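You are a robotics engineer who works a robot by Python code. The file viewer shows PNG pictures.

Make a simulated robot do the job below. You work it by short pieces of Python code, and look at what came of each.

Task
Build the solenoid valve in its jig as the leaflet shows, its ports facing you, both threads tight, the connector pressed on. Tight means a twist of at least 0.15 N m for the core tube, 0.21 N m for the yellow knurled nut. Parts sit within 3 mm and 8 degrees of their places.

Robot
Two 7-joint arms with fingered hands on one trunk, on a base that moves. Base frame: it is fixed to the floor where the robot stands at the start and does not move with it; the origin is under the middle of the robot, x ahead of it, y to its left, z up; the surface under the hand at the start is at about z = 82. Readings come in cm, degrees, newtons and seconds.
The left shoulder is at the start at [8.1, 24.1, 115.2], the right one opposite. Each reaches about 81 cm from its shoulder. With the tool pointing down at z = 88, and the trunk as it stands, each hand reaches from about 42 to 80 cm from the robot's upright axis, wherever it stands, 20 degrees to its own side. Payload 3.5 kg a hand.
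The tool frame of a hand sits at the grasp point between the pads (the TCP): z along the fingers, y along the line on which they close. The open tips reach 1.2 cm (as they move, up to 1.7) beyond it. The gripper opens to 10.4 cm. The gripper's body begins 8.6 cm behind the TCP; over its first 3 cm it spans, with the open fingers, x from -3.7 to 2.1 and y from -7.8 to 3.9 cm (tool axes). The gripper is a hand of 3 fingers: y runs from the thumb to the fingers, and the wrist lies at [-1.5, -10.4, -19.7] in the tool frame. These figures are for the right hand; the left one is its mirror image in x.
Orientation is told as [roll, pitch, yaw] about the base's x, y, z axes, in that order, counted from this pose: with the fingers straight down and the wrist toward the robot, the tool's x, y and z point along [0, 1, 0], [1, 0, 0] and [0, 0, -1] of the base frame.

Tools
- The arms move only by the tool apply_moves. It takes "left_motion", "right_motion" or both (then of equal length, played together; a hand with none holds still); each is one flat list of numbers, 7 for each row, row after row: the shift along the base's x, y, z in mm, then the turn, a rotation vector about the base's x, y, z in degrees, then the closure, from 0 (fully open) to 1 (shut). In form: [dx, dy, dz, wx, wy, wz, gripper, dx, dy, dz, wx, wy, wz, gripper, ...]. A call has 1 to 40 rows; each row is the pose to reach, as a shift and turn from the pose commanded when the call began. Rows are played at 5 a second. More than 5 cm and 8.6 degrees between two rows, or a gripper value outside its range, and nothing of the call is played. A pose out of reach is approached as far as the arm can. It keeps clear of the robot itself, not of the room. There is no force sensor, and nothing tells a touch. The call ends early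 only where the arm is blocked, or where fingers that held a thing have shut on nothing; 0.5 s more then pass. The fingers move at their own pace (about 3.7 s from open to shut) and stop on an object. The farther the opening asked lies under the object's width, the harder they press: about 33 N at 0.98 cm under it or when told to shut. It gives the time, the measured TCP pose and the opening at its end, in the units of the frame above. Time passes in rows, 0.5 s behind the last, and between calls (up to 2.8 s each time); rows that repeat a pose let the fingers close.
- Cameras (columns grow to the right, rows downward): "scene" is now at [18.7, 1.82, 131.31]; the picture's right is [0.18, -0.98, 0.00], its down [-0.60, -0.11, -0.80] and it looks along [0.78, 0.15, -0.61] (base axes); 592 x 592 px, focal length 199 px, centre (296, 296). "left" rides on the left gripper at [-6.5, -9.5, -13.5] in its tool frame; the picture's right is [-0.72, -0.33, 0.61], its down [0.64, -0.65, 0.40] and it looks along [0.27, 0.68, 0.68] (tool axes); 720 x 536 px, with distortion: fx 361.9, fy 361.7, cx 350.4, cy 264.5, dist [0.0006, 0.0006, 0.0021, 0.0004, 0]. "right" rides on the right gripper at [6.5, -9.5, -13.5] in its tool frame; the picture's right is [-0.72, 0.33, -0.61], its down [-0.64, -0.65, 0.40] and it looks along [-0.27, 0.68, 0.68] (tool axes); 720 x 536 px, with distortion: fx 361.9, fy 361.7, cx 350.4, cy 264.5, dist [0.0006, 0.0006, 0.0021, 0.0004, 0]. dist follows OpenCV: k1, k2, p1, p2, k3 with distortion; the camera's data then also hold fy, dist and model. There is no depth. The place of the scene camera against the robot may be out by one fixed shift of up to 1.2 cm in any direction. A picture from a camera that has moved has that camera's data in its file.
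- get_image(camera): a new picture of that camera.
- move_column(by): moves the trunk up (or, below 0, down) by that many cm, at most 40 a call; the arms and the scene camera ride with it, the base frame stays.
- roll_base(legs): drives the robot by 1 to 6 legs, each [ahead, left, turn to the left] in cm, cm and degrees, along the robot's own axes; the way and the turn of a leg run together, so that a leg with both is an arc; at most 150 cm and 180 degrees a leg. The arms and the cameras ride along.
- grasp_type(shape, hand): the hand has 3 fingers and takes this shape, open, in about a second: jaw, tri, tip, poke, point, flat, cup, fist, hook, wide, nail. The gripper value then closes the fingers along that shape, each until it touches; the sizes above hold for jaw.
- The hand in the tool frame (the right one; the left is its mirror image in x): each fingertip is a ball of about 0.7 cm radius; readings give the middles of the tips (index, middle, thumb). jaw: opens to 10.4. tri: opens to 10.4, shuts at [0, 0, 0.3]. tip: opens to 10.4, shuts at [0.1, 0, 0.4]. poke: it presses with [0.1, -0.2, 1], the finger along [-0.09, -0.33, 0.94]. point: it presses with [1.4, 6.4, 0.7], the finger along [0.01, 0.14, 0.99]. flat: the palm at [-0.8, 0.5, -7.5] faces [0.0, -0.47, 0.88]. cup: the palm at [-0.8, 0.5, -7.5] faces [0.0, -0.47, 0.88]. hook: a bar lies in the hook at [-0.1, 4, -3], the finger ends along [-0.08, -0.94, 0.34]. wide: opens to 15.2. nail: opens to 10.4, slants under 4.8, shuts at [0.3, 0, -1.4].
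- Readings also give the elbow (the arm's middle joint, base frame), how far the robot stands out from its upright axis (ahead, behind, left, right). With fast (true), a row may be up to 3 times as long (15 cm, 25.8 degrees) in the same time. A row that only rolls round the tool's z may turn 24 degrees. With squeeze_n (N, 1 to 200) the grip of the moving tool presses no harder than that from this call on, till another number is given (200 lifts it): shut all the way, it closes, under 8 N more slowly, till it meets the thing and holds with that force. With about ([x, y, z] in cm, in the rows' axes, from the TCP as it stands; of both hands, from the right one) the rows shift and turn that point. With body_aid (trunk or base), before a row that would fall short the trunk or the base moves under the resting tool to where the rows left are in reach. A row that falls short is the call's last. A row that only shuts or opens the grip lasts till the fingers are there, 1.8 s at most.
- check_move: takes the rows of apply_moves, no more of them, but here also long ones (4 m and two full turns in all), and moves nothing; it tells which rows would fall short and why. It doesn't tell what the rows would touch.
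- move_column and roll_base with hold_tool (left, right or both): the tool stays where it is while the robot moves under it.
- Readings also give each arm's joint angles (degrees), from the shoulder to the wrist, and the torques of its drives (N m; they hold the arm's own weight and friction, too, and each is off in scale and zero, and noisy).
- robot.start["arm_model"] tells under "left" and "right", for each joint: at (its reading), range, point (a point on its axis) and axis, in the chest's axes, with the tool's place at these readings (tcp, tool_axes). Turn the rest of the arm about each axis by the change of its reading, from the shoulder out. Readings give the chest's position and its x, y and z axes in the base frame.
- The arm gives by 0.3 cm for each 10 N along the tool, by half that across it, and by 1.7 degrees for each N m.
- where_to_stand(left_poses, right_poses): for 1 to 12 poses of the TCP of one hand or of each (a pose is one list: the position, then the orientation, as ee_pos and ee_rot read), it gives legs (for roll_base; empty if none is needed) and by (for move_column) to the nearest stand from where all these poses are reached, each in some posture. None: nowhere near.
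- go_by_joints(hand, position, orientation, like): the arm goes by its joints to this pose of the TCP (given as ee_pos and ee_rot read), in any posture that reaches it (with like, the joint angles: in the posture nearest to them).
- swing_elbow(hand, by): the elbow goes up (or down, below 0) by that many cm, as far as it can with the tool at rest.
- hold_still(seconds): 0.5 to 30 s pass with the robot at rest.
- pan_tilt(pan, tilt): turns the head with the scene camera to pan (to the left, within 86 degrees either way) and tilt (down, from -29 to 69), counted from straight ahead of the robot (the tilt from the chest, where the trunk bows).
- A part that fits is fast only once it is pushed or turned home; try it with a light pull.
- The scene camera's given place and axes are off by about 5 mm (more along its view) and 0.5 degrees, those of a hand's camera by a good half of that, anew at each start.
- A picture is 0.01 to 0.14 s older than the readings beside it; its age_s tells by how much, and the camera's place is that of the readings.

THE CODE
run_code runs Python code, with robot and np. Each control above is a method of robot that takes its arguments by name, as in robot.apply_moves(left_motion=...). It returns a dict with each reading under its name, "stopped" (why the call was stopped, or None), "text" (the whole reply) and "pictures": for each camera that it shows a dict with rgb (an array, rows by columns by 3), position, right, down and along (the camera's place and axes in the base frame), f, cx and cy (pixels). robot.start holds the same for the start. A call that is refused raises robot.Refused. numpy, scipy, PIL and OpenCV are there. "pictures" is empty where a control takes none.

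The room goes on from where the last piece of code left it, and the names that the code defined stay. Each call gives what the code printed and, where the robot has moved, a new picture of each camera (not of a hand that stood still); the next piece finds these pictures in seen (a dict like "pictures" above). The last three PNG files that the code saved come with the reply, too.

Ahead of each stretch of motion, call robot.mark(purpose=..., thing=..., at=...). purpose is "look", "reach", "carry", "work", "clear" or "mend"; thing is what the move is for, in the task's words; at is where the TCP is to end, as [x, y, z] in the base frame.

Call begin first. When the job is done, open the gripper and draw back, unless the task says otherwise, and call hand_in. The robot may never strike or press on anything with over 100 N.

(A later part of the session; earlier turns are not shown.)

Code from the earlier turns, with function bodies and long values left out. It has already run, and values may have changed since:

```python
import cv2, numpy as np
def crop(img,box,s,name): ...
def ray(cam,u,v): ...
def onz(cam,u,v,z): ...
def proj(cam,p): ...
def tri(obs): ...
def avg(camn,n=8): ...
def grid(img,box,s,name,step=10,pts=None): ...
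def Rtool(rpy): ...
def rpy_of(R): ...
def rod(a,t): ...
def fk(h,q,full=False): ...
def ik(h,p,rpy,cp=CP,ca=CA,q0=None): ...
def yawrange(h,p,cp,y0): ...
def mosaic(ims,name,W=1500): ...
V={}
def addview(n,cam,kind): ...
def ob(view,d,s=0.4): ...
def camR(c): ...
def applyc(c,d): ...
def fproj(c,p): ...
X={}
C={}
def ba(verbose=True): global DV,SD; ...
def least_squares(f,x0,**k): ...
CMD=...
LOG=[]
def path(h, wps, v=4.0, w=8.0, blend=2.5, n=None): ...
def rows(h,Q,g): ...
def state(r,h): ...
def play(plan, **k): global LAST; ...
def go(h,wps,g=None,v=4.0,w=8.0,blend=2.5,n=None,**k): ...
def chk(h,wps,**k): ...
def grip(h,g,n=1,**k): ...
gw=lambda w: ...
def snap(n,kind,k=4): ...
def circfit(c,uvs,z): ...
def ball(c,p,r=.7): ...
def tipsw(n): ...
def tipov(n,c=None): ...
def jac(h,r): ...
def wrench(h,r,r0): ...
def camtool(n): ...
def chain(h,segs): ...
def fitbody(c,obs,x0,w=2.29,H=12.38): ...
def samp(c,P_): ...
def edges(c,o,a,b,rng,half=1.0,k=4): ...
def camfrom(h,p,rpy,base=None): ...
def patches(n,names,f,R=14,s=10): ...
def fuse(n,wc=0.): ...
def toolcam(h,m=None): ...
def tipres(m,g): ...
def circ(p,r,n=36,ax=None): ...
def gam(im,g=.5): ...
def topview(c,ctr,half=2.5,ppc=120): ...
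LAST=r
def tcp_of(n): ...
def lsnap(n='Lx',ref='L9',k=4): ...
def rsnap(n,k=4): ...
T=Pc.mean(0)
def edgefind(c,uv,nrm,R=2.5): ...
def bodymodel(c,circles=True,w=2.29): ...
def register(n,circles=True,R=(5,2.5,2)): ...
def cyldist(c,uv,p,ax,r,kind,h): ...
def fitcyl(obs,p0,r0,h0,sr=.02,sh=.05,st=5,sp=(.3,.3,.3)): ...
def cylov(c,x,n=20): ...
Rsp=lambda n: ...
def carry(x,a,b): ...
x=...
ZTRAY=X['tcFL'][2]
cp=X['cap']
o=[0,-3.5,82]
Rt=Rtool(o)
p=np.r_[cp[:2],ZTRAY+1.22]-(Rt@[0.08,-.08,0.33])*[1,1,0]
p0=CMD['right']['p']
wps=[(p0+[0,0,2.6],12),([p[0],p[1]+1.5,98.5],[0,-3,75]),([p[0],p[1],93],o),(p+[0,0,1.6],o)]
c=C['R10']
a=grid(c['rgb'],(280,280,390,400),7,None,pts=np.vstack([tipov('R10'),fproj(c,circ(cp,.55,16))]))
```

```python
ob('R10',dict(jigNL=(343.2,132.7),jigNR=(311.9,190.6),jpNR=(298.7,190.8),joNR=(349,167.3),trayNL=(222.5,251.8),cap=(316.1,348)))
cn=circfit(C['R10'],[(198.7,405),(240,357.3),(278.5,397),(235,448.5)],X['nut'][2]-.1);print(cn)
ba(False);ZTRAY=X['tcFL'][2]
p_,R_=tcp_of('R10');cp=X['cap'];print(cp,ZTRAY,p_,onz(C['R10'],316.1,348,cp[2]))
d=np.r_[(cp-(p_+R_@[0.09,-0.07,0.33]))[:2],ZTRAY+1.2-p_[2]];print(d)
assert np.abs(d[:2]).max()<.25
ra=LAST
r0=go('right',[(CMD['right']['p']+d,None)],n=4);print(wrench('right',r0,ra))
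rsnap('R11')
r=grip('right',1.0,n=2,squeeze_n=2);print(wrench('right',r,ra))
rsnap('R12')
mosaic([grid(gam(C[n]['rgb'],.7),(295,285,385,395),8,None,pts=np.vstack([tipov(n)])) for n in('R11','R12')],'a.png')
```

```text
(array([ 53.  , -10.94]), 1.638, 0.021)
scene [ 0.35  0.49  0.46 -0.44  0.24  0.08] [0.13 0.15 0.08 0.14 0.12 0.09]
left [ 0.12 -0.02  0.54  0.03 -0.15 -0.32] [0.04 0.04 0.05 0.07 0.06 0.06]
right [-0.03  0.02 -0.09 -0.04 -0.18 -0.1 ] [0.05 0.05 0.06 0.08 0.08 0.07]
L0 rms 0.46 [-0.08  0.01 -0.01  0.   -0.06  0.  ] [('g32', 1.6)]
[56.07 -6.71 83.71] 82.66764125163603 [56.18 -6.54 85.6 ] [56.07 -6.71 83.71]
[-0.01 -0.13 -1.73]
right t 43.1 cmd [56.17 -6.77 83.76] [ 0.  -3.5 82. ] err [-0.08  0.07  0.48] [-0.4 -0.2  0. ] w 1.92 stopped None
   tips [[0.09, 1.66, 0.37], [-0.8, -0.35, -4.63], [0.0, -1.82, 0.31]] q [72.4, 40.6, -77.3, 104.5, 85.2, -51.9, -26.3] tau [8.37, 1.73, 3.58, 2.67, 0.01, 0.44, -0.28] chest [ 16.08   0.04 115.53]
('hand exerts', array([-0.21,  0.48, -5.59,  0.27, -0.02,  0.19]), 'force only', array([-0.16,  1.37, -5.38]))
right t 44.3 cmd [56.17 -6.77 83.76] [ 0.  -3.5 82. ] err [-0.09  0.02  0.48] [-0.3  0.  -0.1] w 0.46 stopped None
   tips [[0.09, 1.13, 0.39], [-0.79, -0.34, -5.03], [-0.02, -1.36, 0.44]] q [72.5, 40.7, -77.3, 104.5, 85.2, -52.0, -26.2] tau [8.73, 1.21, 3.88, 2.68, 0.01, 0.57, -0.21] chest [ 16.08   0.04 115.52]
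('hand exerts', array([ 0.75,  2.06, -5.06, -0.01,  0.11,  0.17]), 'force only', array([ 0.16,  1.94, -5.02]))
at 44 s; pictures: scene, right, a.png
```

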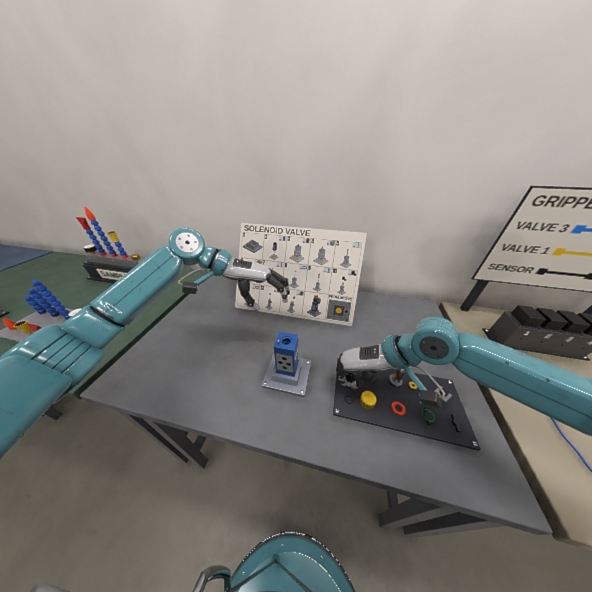

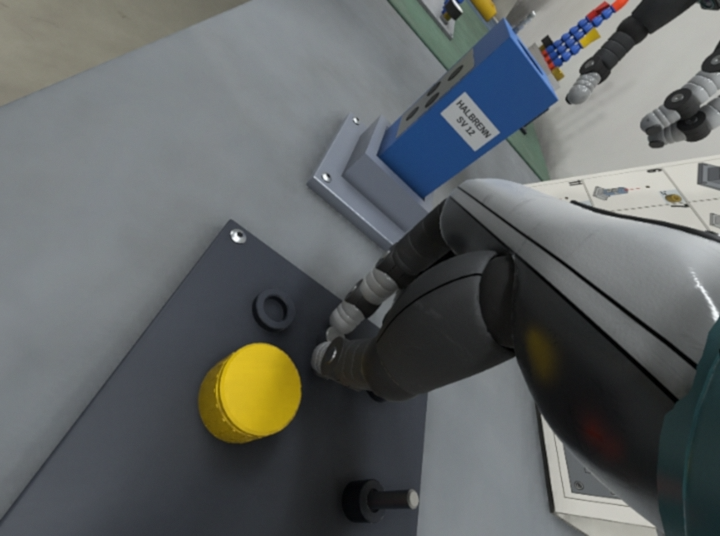

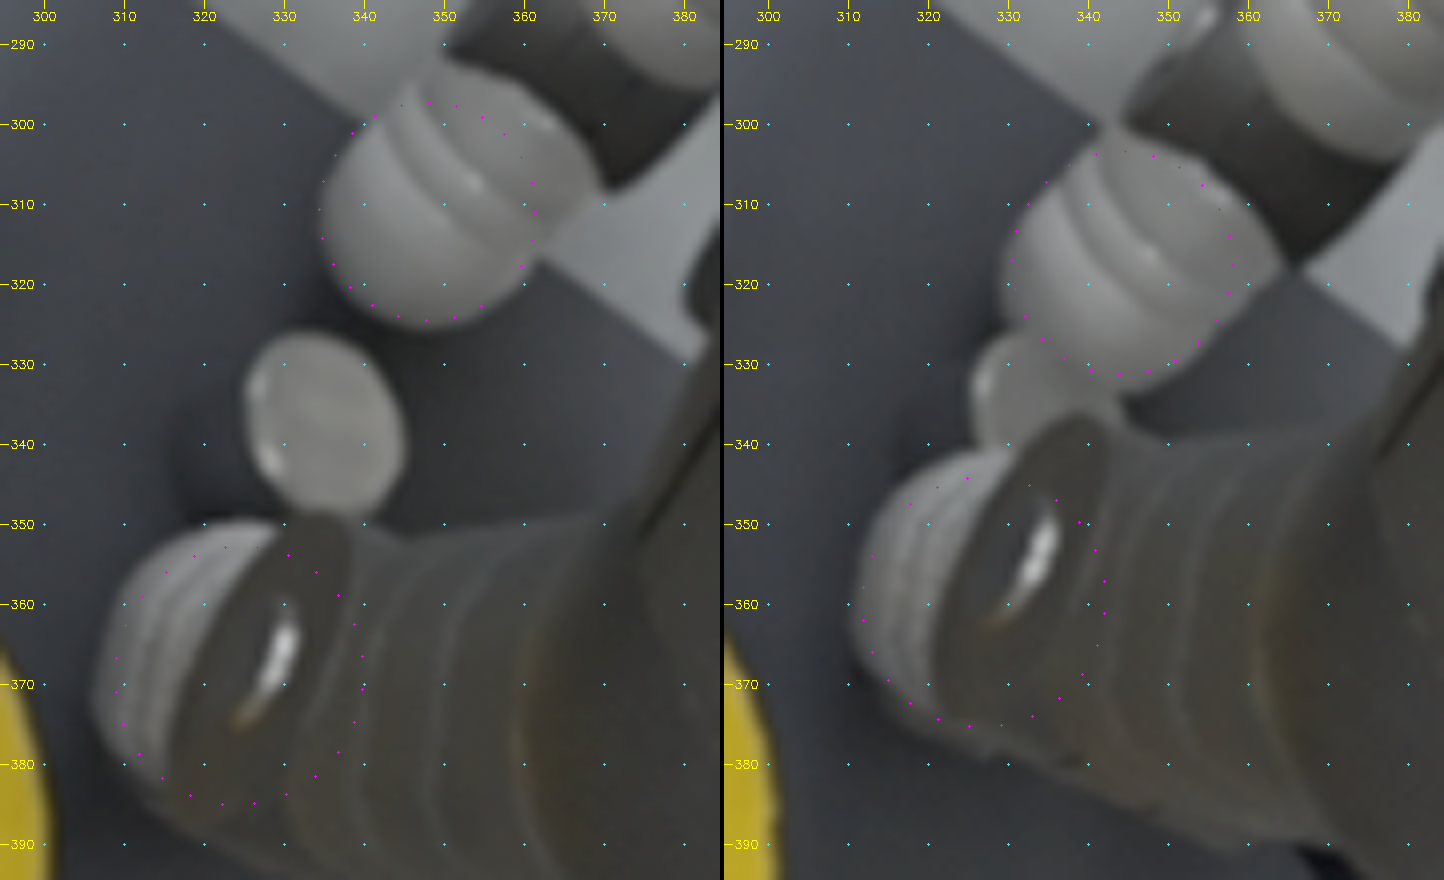

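```python
robot.mark(purpose='carry',thing='spring cap',at=[T[0],T[1],96.9])
r=go('right',[(CMD['right']['p']+[0,0,1.5],None)],n=3);print(wrench('right',r,ra))
rsnap('R13');lsnap();snap('Sx','scene')
mosaic([grid(gam(C[n]['rgb'],.7),(295,285,385,395),8,None,pts=np.vstack([tipov(n)])) for n in('R13',)]+[grid(C['Lx']['rgb'],(450,110,540,200),7,None,20),grid(C['Sx']['rgb'],(325,355,375,400),10,None,20)],'a.png')
```

```text
right t 45.2 cmd [56.17 -6.77 85.26] [ 0.  -3.5 82. ] err [-0.06  0.21  0.05] [-0.2 -0.1  0. ] w 0.49 stopped None
   tips [[0.09, 1.13, 0.39], [-0.79, -0.34, -5.03], [-0.02, -1.36, 0.44]] q [73.5, 40.9, -76.6, 105.5, 85.7, -53.1, -25.1] tau [11.08, 1.88, 5.58, 3.09, 0.31, 0.65, -0.22] chest [ 16.12   0.06 115.51]
('hand exerts', array([ 0.91, -0.75,  1.2 ,  0.05,  0.35,  0.41]), 'force only', array([-0.78, -0.91,  1.39]))
at 45 s; pictures: scene, right, a.png
```

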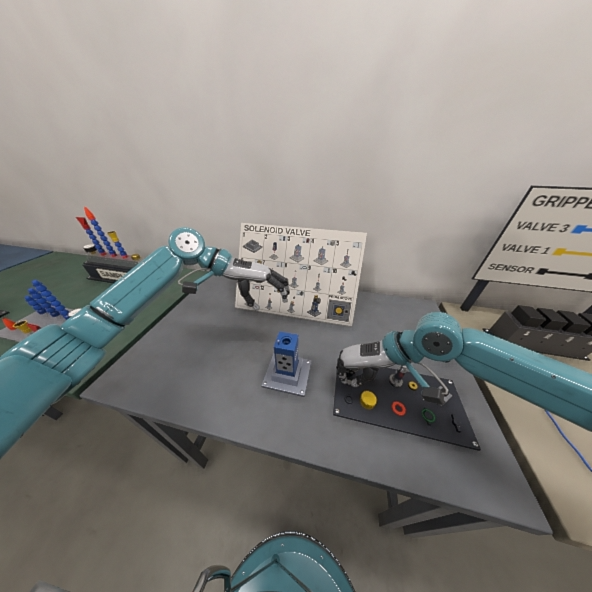

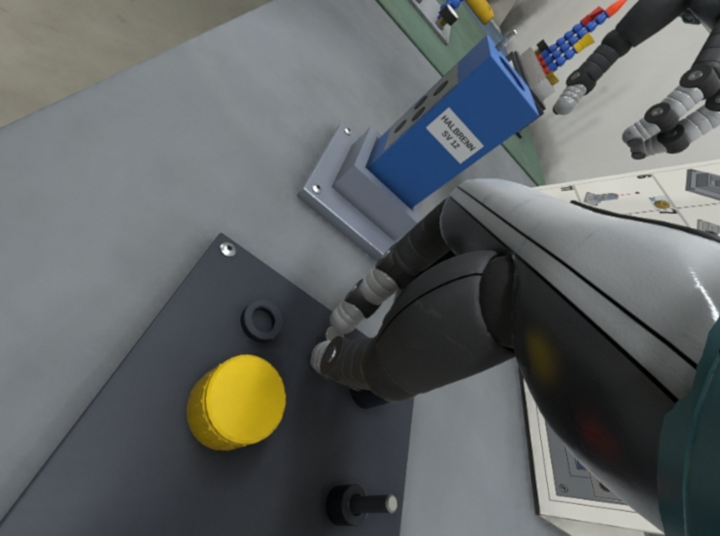

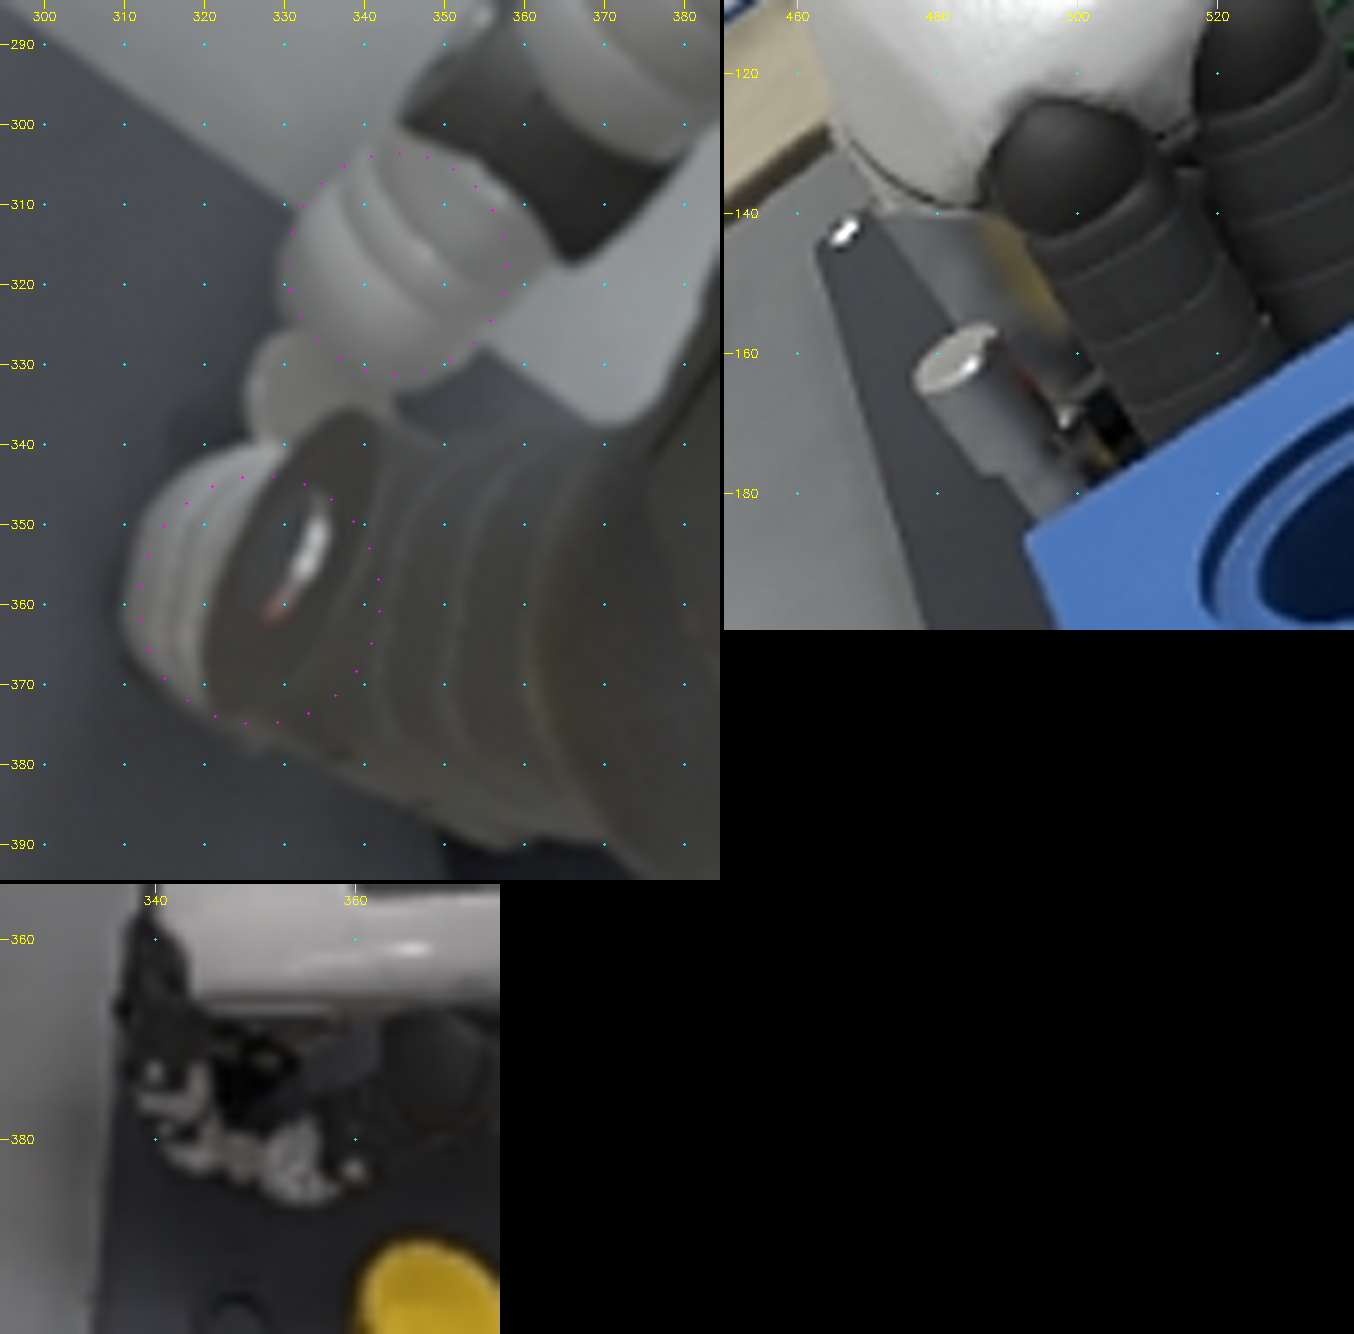

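```python
p0=CMD['right']['p'];o=[0,-3.5,10];Rt=Rtool(o);p=np.r_[T[:2]+[0,.07],97.35]-(Rt@[0.09,-.07,0.35])*[1,1,0]
r=go('right',[([p0[0]-.2,p0[1],93],None),([p0[0],p0[1]+3,98.7],[0,-3.5,55]),([p[0],p[1],98.9],o),(p,o)],v=3,blend=2)
rsnap('R14');lsnap();register('R14');register('Lx')
p_,R_=tcp_of('R14');print(p_)
mosaic([grid(gam(C['R14']['rgb'],.7),(295,315,355,365),12,None,5),grid(gam(C['Lx']['rgb'],.7),(508,140,562,195),14,None,5),grid(gam(C['Lx']['rgb'],.7),(470,100,620,235),5,None)],'b.png')
```

```text
right t 48.4 cmd [57.17  8.83 97.35] [ 0.  -3.5 10. ] err [-0.25  0.08  0.16] [-0.1  0.2  0.1] w 0.56 stopped None
   tips [[0.09, 1.13, 0.39], [-0.8, -0.3, -5.13], [0.02, -1.24, 0.27]] q [93.6, 2.0, -81.9, 103.7, 44.9, -97.5, 84.6] tau [10.95, 0.22, 5.56, 2.07, -0.71, 0.26, -0.25] chest [ 16.14   0.04 115.51]
R14 reg [ 0.02  0.05  0.05 -0.04 -0.02 -0.01] n 130 inl 122 med 0.11
Lx reg [ 0.07 -0.03  0.1  -0.03  0.01  0.01] n 132 inl 119 med 0.21
[56.98  8.77 97.41]
at 48 s; pictures: scene, right, b.png
```

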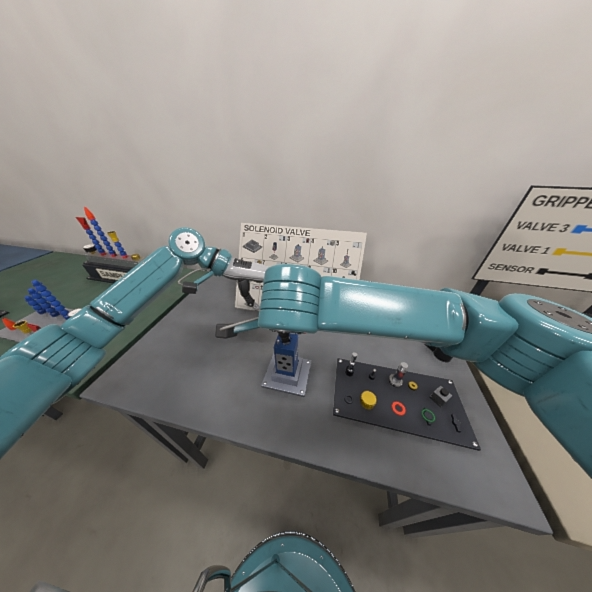

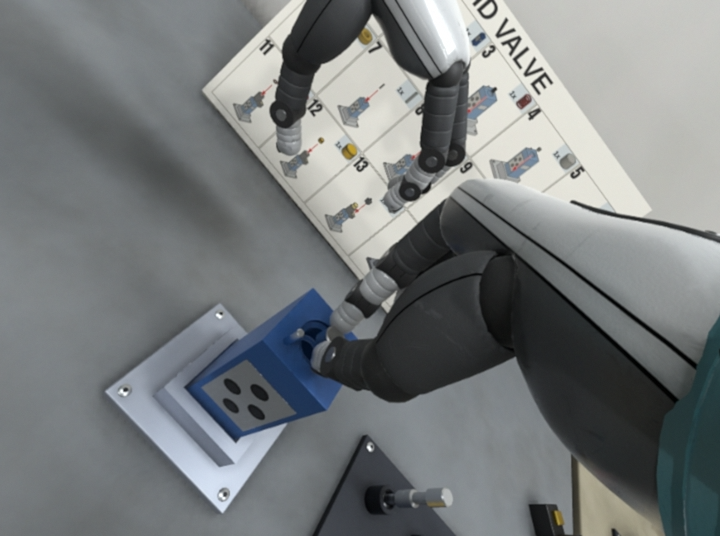

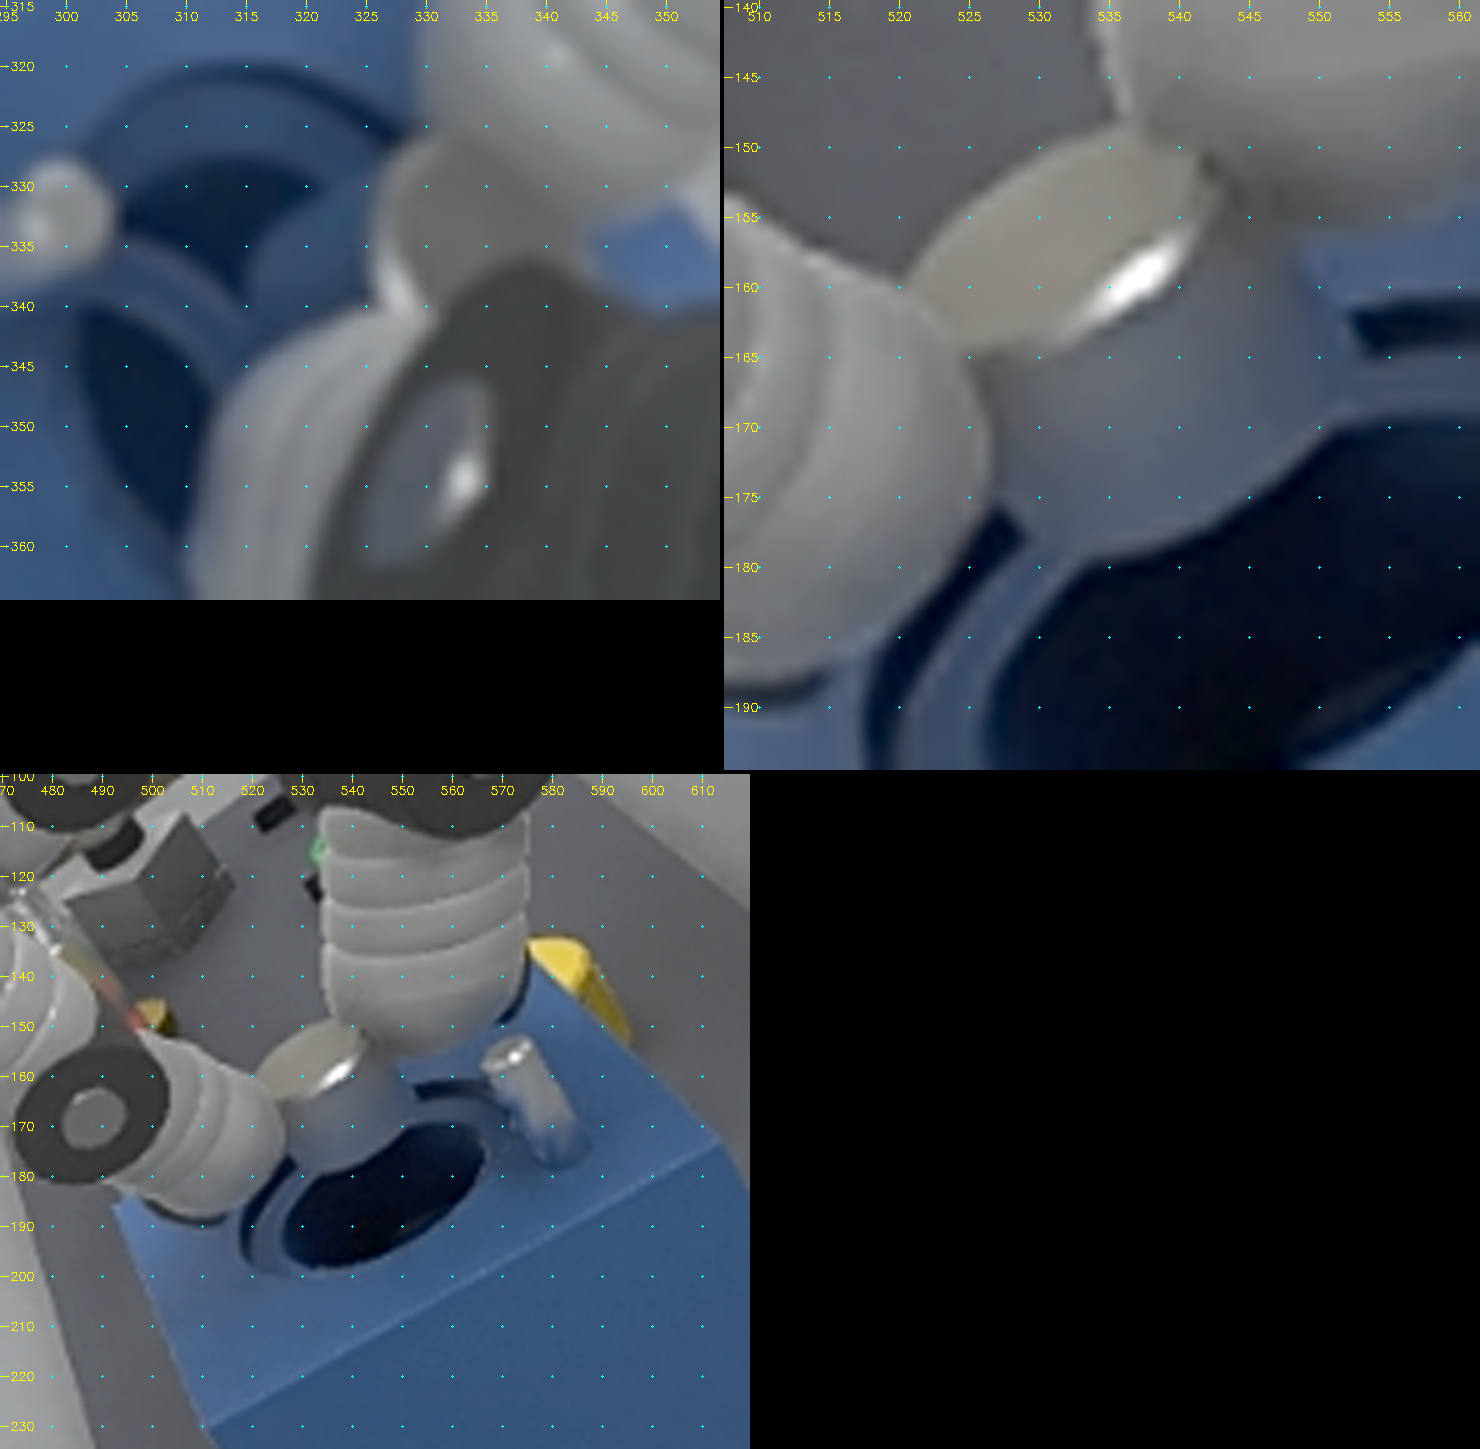

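```python
Rcap=lambda n:[(n,'b',[(314.7,339),(316,334.7),(315.3,343)]),(n,'s',[(319,331.5),(322,330)]),(n,'t',[(325,334),(326.3,329.3),(330,326),(326.3,339.5),(344,336.5)])]
x=fitcyl(Rcap('R14')+[('Lx','b',[(534,179.7),(540,178),(545,175.3),(550,171)]),('Lx','s',[(527,175.3),(529,177.8),(552,162),(553,164),(548,156.7)]),('Lx','t',[(520.5,159.7),(525,153.8),(531,149.6),(536,148.4),(543.5,153),(540,159.3),(534,163.3),(527,165.3)])],T+[0,0,.4],.56,1.0)
x14=x
mosaic([grid(gam(C['R14']['rgb'],.7),(295,315,355,365),12,None,5,cylov(C['R14'],x)),grid(gam(C['Lx']['rgb'],.7),(508,140,562,195),14,None,5,cylov(C['Lx'],x))],'b.png')
```

```text
bottom [56.96  8.82 96.07] -T [-0.147, -0.019, 0.59] lean [-0.32  1.78] r,h [0.58, 0.921] sd [0.01 0.01 0.01 0.8  0.81 0.01 0.01] res [-0.1   0.09 -0.5   0.52  0.23 -0.07 -0.33 -0.43 -0.21  0.01  0.23 -0.01
 -0.06 -0.06  0.14 -0.06  0.36  0.17 -0.08 -0.31  0.19  0.47 -0.17 -0.09
  0.79  0.44 -0.4 ]
at 48 s; pictures: b.png
```

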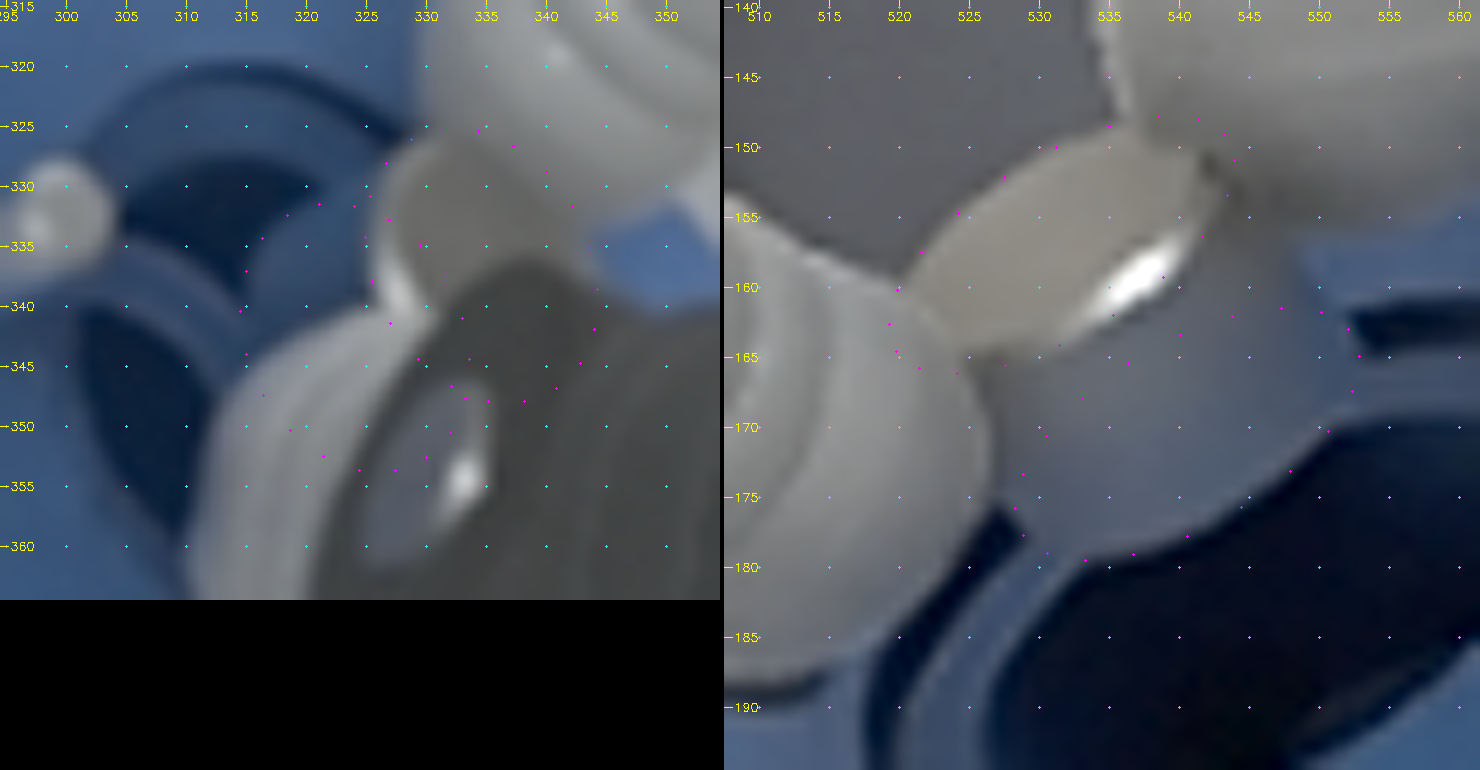

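```python
ra=LAST
r=go('right',[(CMD['right']['p']+[.15,.0,-.46],None)],n=2);print(wrench('right',r,ra))
rsnap('R15');lsnap();register('R15');register('Lx')
x=carry(x14,'R14','R15');print(x[:3]-T)
mosaic([grid(gam(C['R15']['rgb'],.7),(295,315,355,365),12,None,5,cylov(C['R15'],x)),grid(gam(C['Lx']['rgb'],.7),(510,148,564,203),14,None,5,cylov(C['Lx'],x))],'b.png')
```

```text
right t 49.2 cmd [57.32  8.83 96.89] [ 0.  -3.5 10. ] err [-0.18 -0.1   0.06] [-0.1  0.2  0.2] w 0.56 stopped None
   tips [[0.09, 1.13, 0.39], [-0.8, -0.3, -5.13], [0.02, -1.24, 0.27]] q [93.1, 2.1, -82.3, 103.3, 44.3, -96.8, 84.4] tau [11.37, -0.31, 5.56, 1.54, -0.62, 0.24, -0.26] chest [ 16.12   0.05 115.52]
('hand exerts', array([ 1.64,  3.62,  1.08, -0.77,  0.5 , -0.35]), 'force only', array([ 0.08,  0.05, -0.13]))
R15 reg [-0.   -0.06 -0.05 -0.08 -0.16  0.  ] n 126 inl 119 med 0.11
Lx reg [ 0.04 -0.02  0.04 -0.03  0.01  0.  ] n 124 inl 100 med 0.23
[0.   0.04 0.09]
at 49 s; pictures: scene, right, b.png
```

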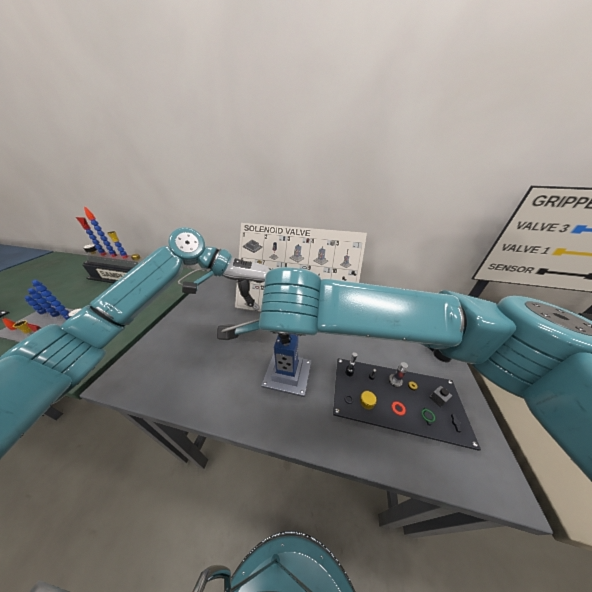

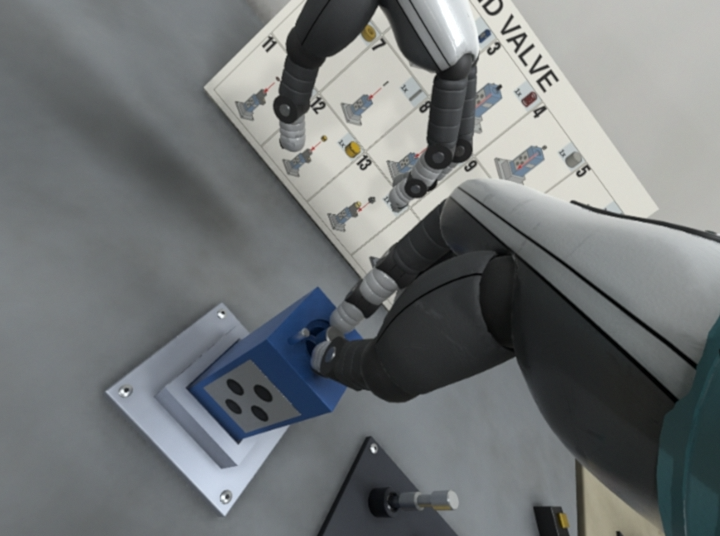

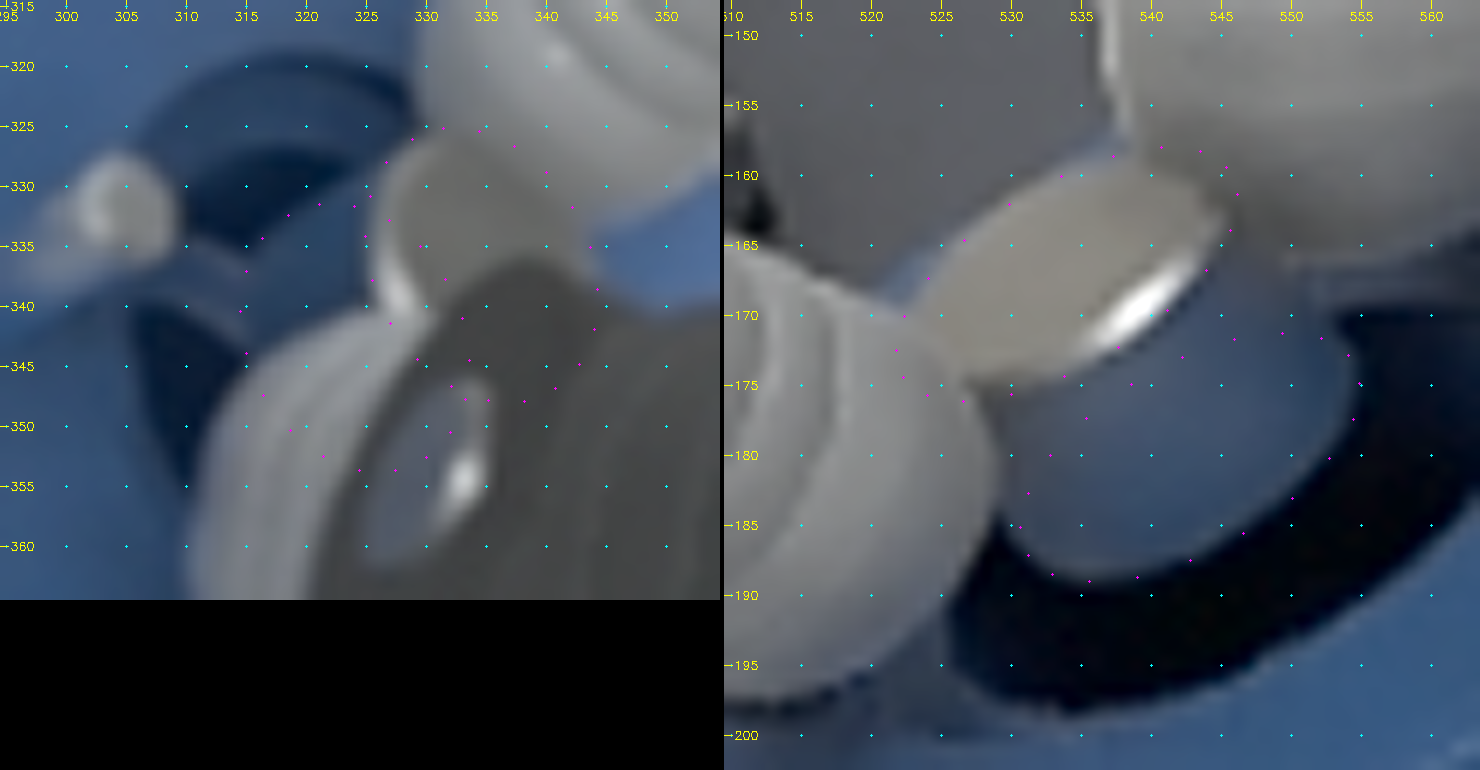

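```python
Lc=[('b',[(534,179.7),(540,178),(545,175.3),(550,171)]),('s',[(527,175.3),(529,177.8),(552,162),(553,164),(548,156.7)]),('t',[(520.5,159.7),(525,153.8),(531,149.6),(536,148.4),(543.5,153),(540,159.3),(534,163.3),(527,165.3)])]
x15=fitcyl(Rcap('R15')+[('Lx','b',[(531.5,187.3),(536,189.2),(542,187.8),(548,184.3),(552.5,180),(555,175)]),('Lx','s',[(529.3,184.3),(553.3,170.8)]),('Lx','t',np.array(Lc[2][1])+[2.5,10])],T+[0,0,.1],.58,.92)
ra=LAST
r=go('right',[(CMD['right']['p']+[0,-.04,-.03],None)],n=1,squeeze_n=1);print(wrench('right',r,ra))
rsnap('R16');lsnap();register('R16');register('Lx')
x=carry(x15,'R15','R16');print(x[:3]-T)
mosaic([grid(gam(C['R16']['rgb'],.7),(295,315,355,365),12,None,5,cylov(C['R16'],x)),grid(gam(C['Lx']['rgb'],.7),(510,148,564,203),14,None,5,cylov(C['Lx'],x))],'b.png')
```

```text
bottom [57.1   8.88 95.58] -T [-0.002, 0.043, 0.097] lean [-0.18  1.13] r,h [0.584, 0.905] sd [0.01 0.01 0.01 0.91 0.84 0.01 0.02] res [-0.07  0.06 -0.45  0.42  0.18 -0.07 -0.28 -0.35 -0.3   0.04 -0.1   0.34
  0.22 -0.06 -0.18  0.07 -0.05  0.22 -0.36  0.13  0.48 -0.06 -0.01  0.7
  0.35 -0.42]
right t 49.8 cmd [57.32  8.79 96.86] [ 0.  -3.5 10. ] err [-0.23  0.01  0.19] [-0.1  0.2  0.2] w 0.76 stopped None
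   tips [[0.12, 0.96, 0.31], [-0.85, -0.42, -5.03], [0.02, -1.24, 0.27]] q [93.0, 2.2, -82.3, 103.5, 44.3, -96.7, 84.4] tau [10.94, 0.22, 5.86, 1.83, -0.62, 0.24, -0.17] chest [ 16.12   0.05 115.52]
('hand exerts', array([-1.05, -2.9 , -0.4 ,  0.64, -0.2 ,  0.22]), 'force only', array([-0.14, -0.12,  0.05]))
R16 reg [-0.01  0.01  0.03 -0.02 -0.12 -0.  ] n 127 inl 117 med 0.10
Lx reg [ 0.05 -0.06  0.04 -0.16  0.01  0.02] n 121 inl 105 med 0.17
[ 0.01 -0.04  0.11]
at 50 s; pictures: scene, b.png
```

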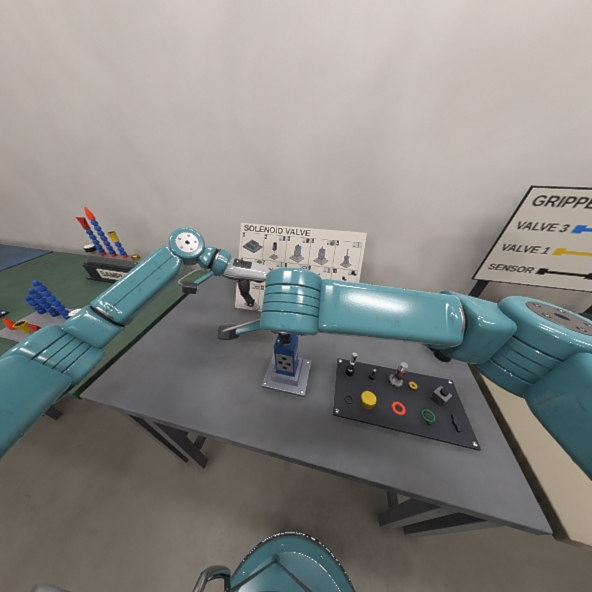

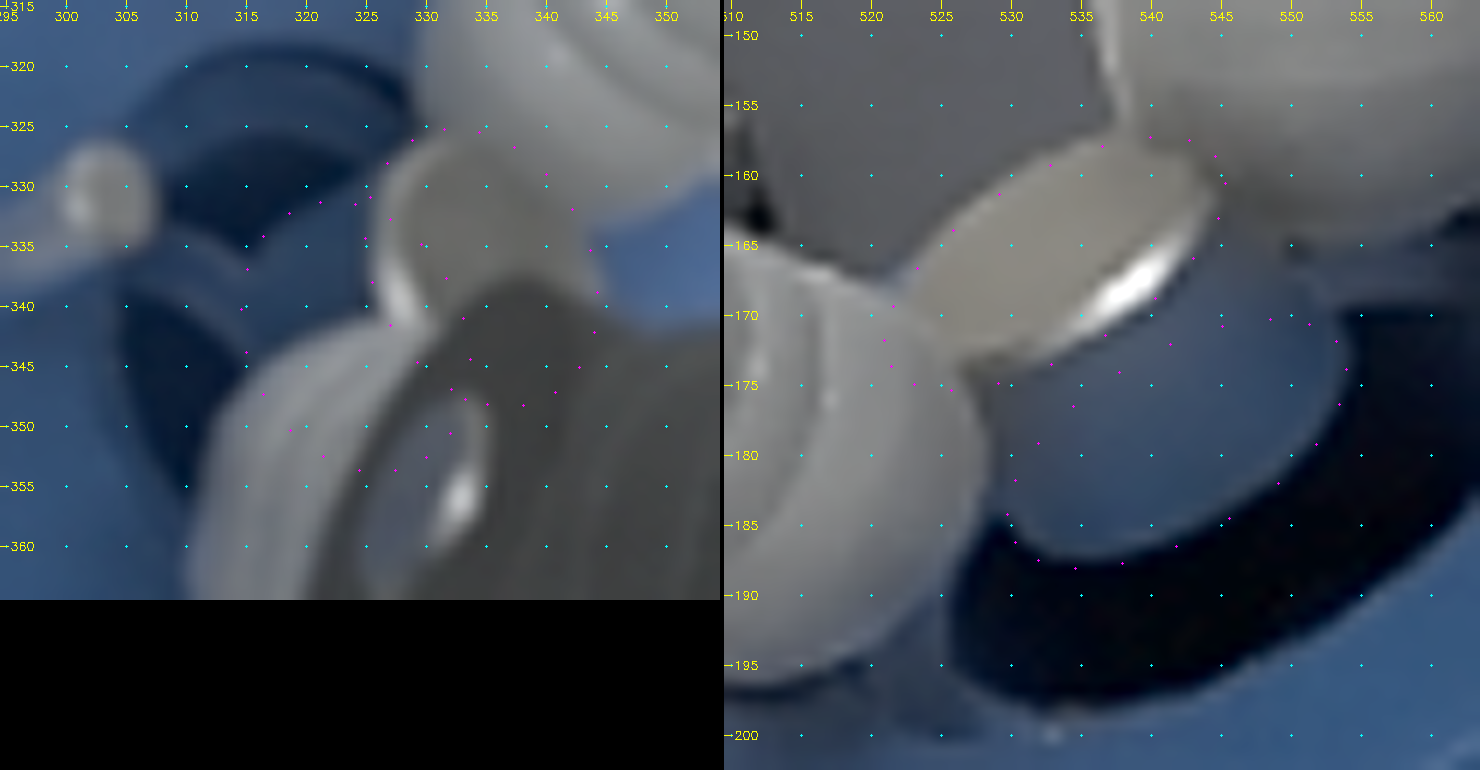

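```python
def shift(obs,d): return [(v,k,np.array(U)+d) for v,k,U in obs]
L15=[('Lx','b',[(531.5,187.3),(536,189.2),(542,187.8),(548,184.3),(552.5,180),(555,175)]),('Lx','s',[(529.3,184.3),(553.3,170.8)]),('Lx','t',np.array(Lc[2][1])+[2.5,10])]
x16=fitcyl(shift(Rcap('R16'),[.1,.4])+shift(L15,[-.55,-1.5]),T+[0,0,.1],.58,.92)
dy=-(x16[1]+.45*np.radians(x16[4])-T[1]);dx=-(x16[0]-T[0]);print(dx,dy)
ra=LAST
r=go('right',[(CMD['right']['p']+[dx*.6,dy*.6,-.04],None)],n=1);print(wrench('right',r,ra))
rsnap('R17');lsnap();register('R17');register('Lx')
x=carry(x16,'R16','R17');print(x[:3]-T)
mosaic([grid(gam(C['R17']['rgb'],.7),(295,315,355,365),12,None,5,cylov(C['R17'],x)),grid(gam(C['Lx']['rgb'],.7),(510,148,564,203),14,None,5,cylov(C['Lx'],x))],'b.png')
```

```text
bottom [57.08  8.78 95.61] -T [-0.019, -0.052, 0.122] lean [-0.14  1.24] r,h [0.585, 0.907] sd [0.01 0.01 0.01 0.91 0.84 0.01 0.02] res [-0.12  0.04 -0.53  0.45  0.2  -0.1  -0.29 -0.34 -0.34  0.02 -0.1   0.34
  0.22 -0.03 -0.13  0.11 -0.05  0.24 -0.34  0.14  0.48 -0.06  0.03  0.73
  0.36 -0.43]
0.019003065061014013 0.04273206612486469
right t 50.1 cmd [57.33  8.81 96.82] [ 0.  -3.5 10. ] err [-0.05 -0.09  0.13] [-0.1  0.2  0.2] w 0.83 stopped None
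   tips [[0.13, 1.12, 0.42], [-0.85, -0.42, -5.03], [0.02, -1.24, 0.27]] q [93.0, 2.2, -82.3, 103.3, 44.2, -96.6, 84.3] tau [10.42, -0.22, 5.41, 1.64, -0.46, 0.3, -0.2] chest [ 16.11   0.05 115.52]
('hand exerts', array([ 0.55,  2.06, -1.27, -0.34,  0.12, -0.14]), 'force only', array([ 0.08,  0.55, -1.55]))
R17 reg [-0.01 -0.05  0.01 -0.   -0.13  0.01] n 128 inl 116 med 0.11
Lx reg [ 0.03 -0.08  0.02 -0.22  0.02 -0.  ] n 119 inl 103 med 0.20
[ 0.07 -0.04  0.08]
at 50 s; pictures: scene, b.png
```

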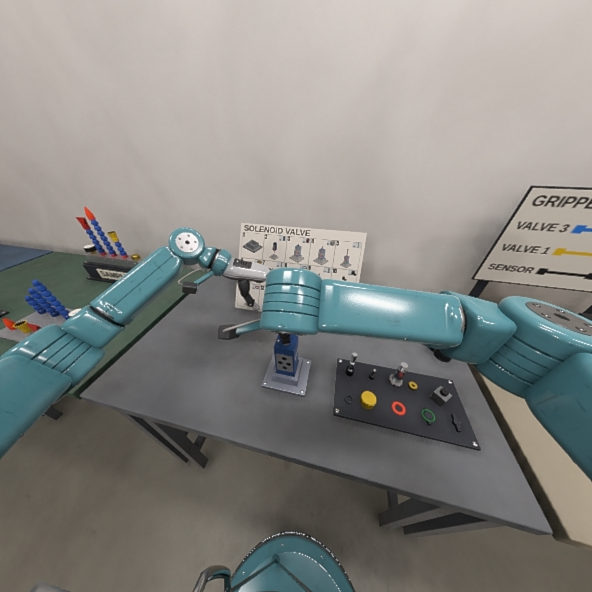

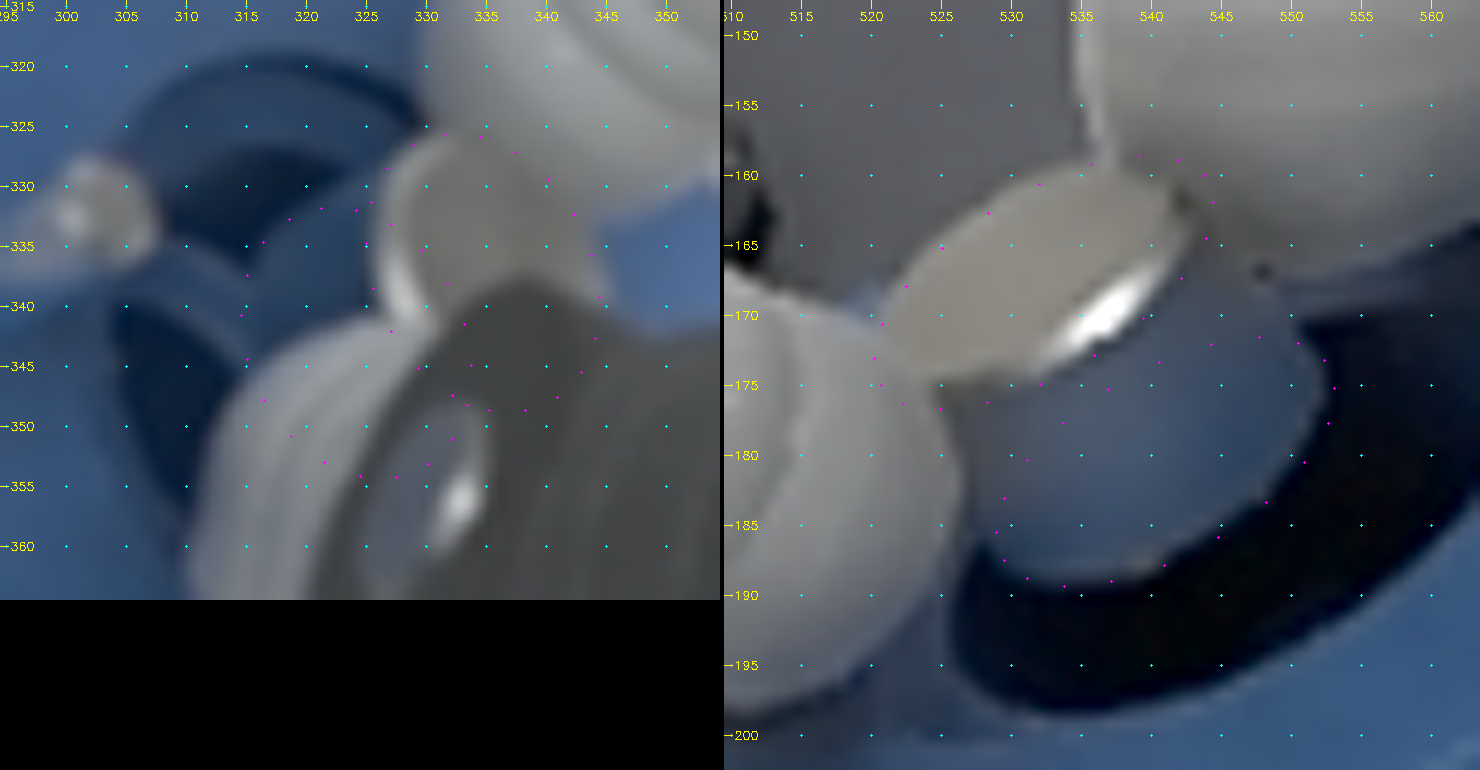

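```python
rsnap('R18');lsnap();register('R18');register('Lx')
x=carry(x16,'R16','R18');print(x[:3]-T)
mosaic([grid(gam(C['R18']['rgb'],.7),(295,315,355,365),12,None,5,cylov(C['R18'],x)),grid(gam(C['Lx']['rgb'],.7),(510,148,564,203),14,None,5,cylov(C['Lx'],x))],'b.png')
print([l[3]['time'] for l in LOG[-5:]])
for n in('R14','R15','R16','R17','R18'):print(V[n]['raw'][0],C[n]['position'],tcp_of(n)[0]-V[n]['cmd'][0])
```

```text
R18 reg [-0.01 -0.05  0.01 -0.   -0.13  0.02] n 128 inl 117 med 0.10
Lx reg [ 0.03 -0.07  0.01 -0.2   0.01 -0.  ] n 120 inl 105 med 0.20
[ 0.07 -0.04  0.08]
[45.2, 48.4, 49.2, 49.8, 50.1]
[ 45.77  13.35 110.32] [ 45.65  13.4  110.37] [-0.18 -0.05  0.06]
[ 45.94  13.36 109.74] [ 45.82  13.41 109.89] [-0.18  0.    0.01]
[ 45.96  13.23 109.81] [ 45.82  13.32 109.89] [-0.17 -0.04  0.05]
[ 45.94  13.22 109.77] [ 45.92  13.33 109.86] [-0.09 -0.06  0.05]
[ 45.94  13.22 109.77] [ 45.92  13.33 109.86] [-0.09 -0.06  0.05]
at 50 s; pictures: b.png
```

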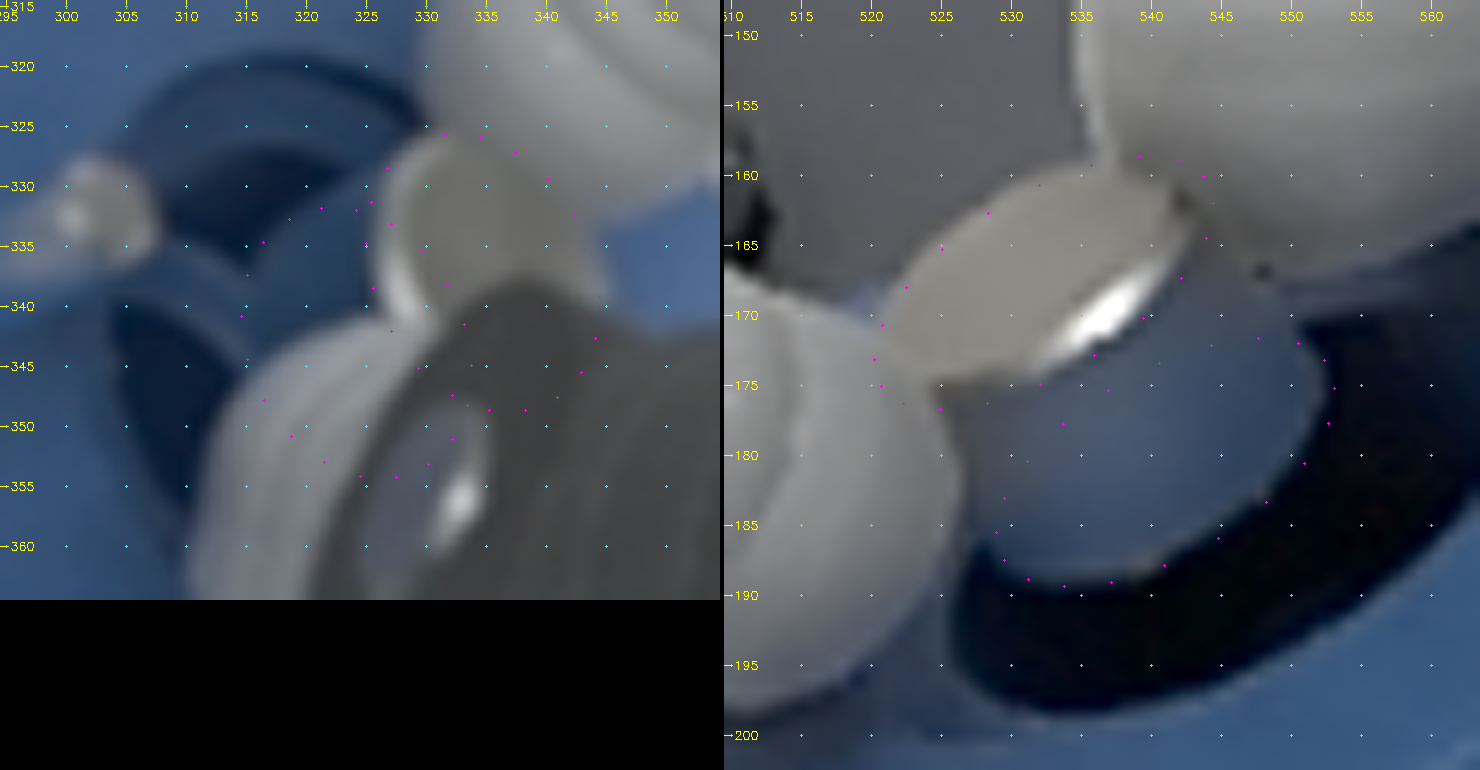

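```python
ra=LAST
r=go('right',[(CMD['right']['p']+[-.06,.035,0],None)],n=1);print(wrench('right',r,ra))
rsnap('R19');lsnap();register('R19');register('Lx')
x=carry(x16,'R16','R19');print(x[:3]-T)
mosaic([grid(gam(C['R19']['rgb'],.7),(295,315,355,365),12,None,5,cylov(C['R19'],x)),grid(gam(C['Lx']['rgb'],.7),(510,148,564,203),14,None,5,cylov(C['Lx'],x))],'b.png')
```

```text
right t 50.6 cmd [57.27  8.85 96.82] [ 0.  -3.5 10. ] err [-0.07  0.06  0.04] [-0.1  0.2  0.2] w 0.84 stopped None
   tips [[0.13, 1.12, 0.42], [-0.85, -0.42, -5.03], [0.02, -1.24, 0.27]] q [93.0, 2.0, -82.3, 103.1, 44.3, -96.7, 84.3] tau [11.36, -0.78, 5.31, 1.94, -0.65, 0.34, -0.22] chest [ 16.12   0.05 115.51]
('hand exerts', array([-0.85,  1.08,  1.09, -0.23, -0.26, -0.12]), 'force only', array([-0.34,  0.07,  1.73]))
R19 reg [ 0.08 -0.03 -0.05 -0.11 -0.19 -0.  ] n 128 inl 120 med 0.11
Lx reg [ 0.04 -0.07  0.02 -0.23  0.01  0.  ] n 121 inl 103 med 0.20
[0.06 0.04 0.08]
at 51 s; pictures: scene, b.png
```

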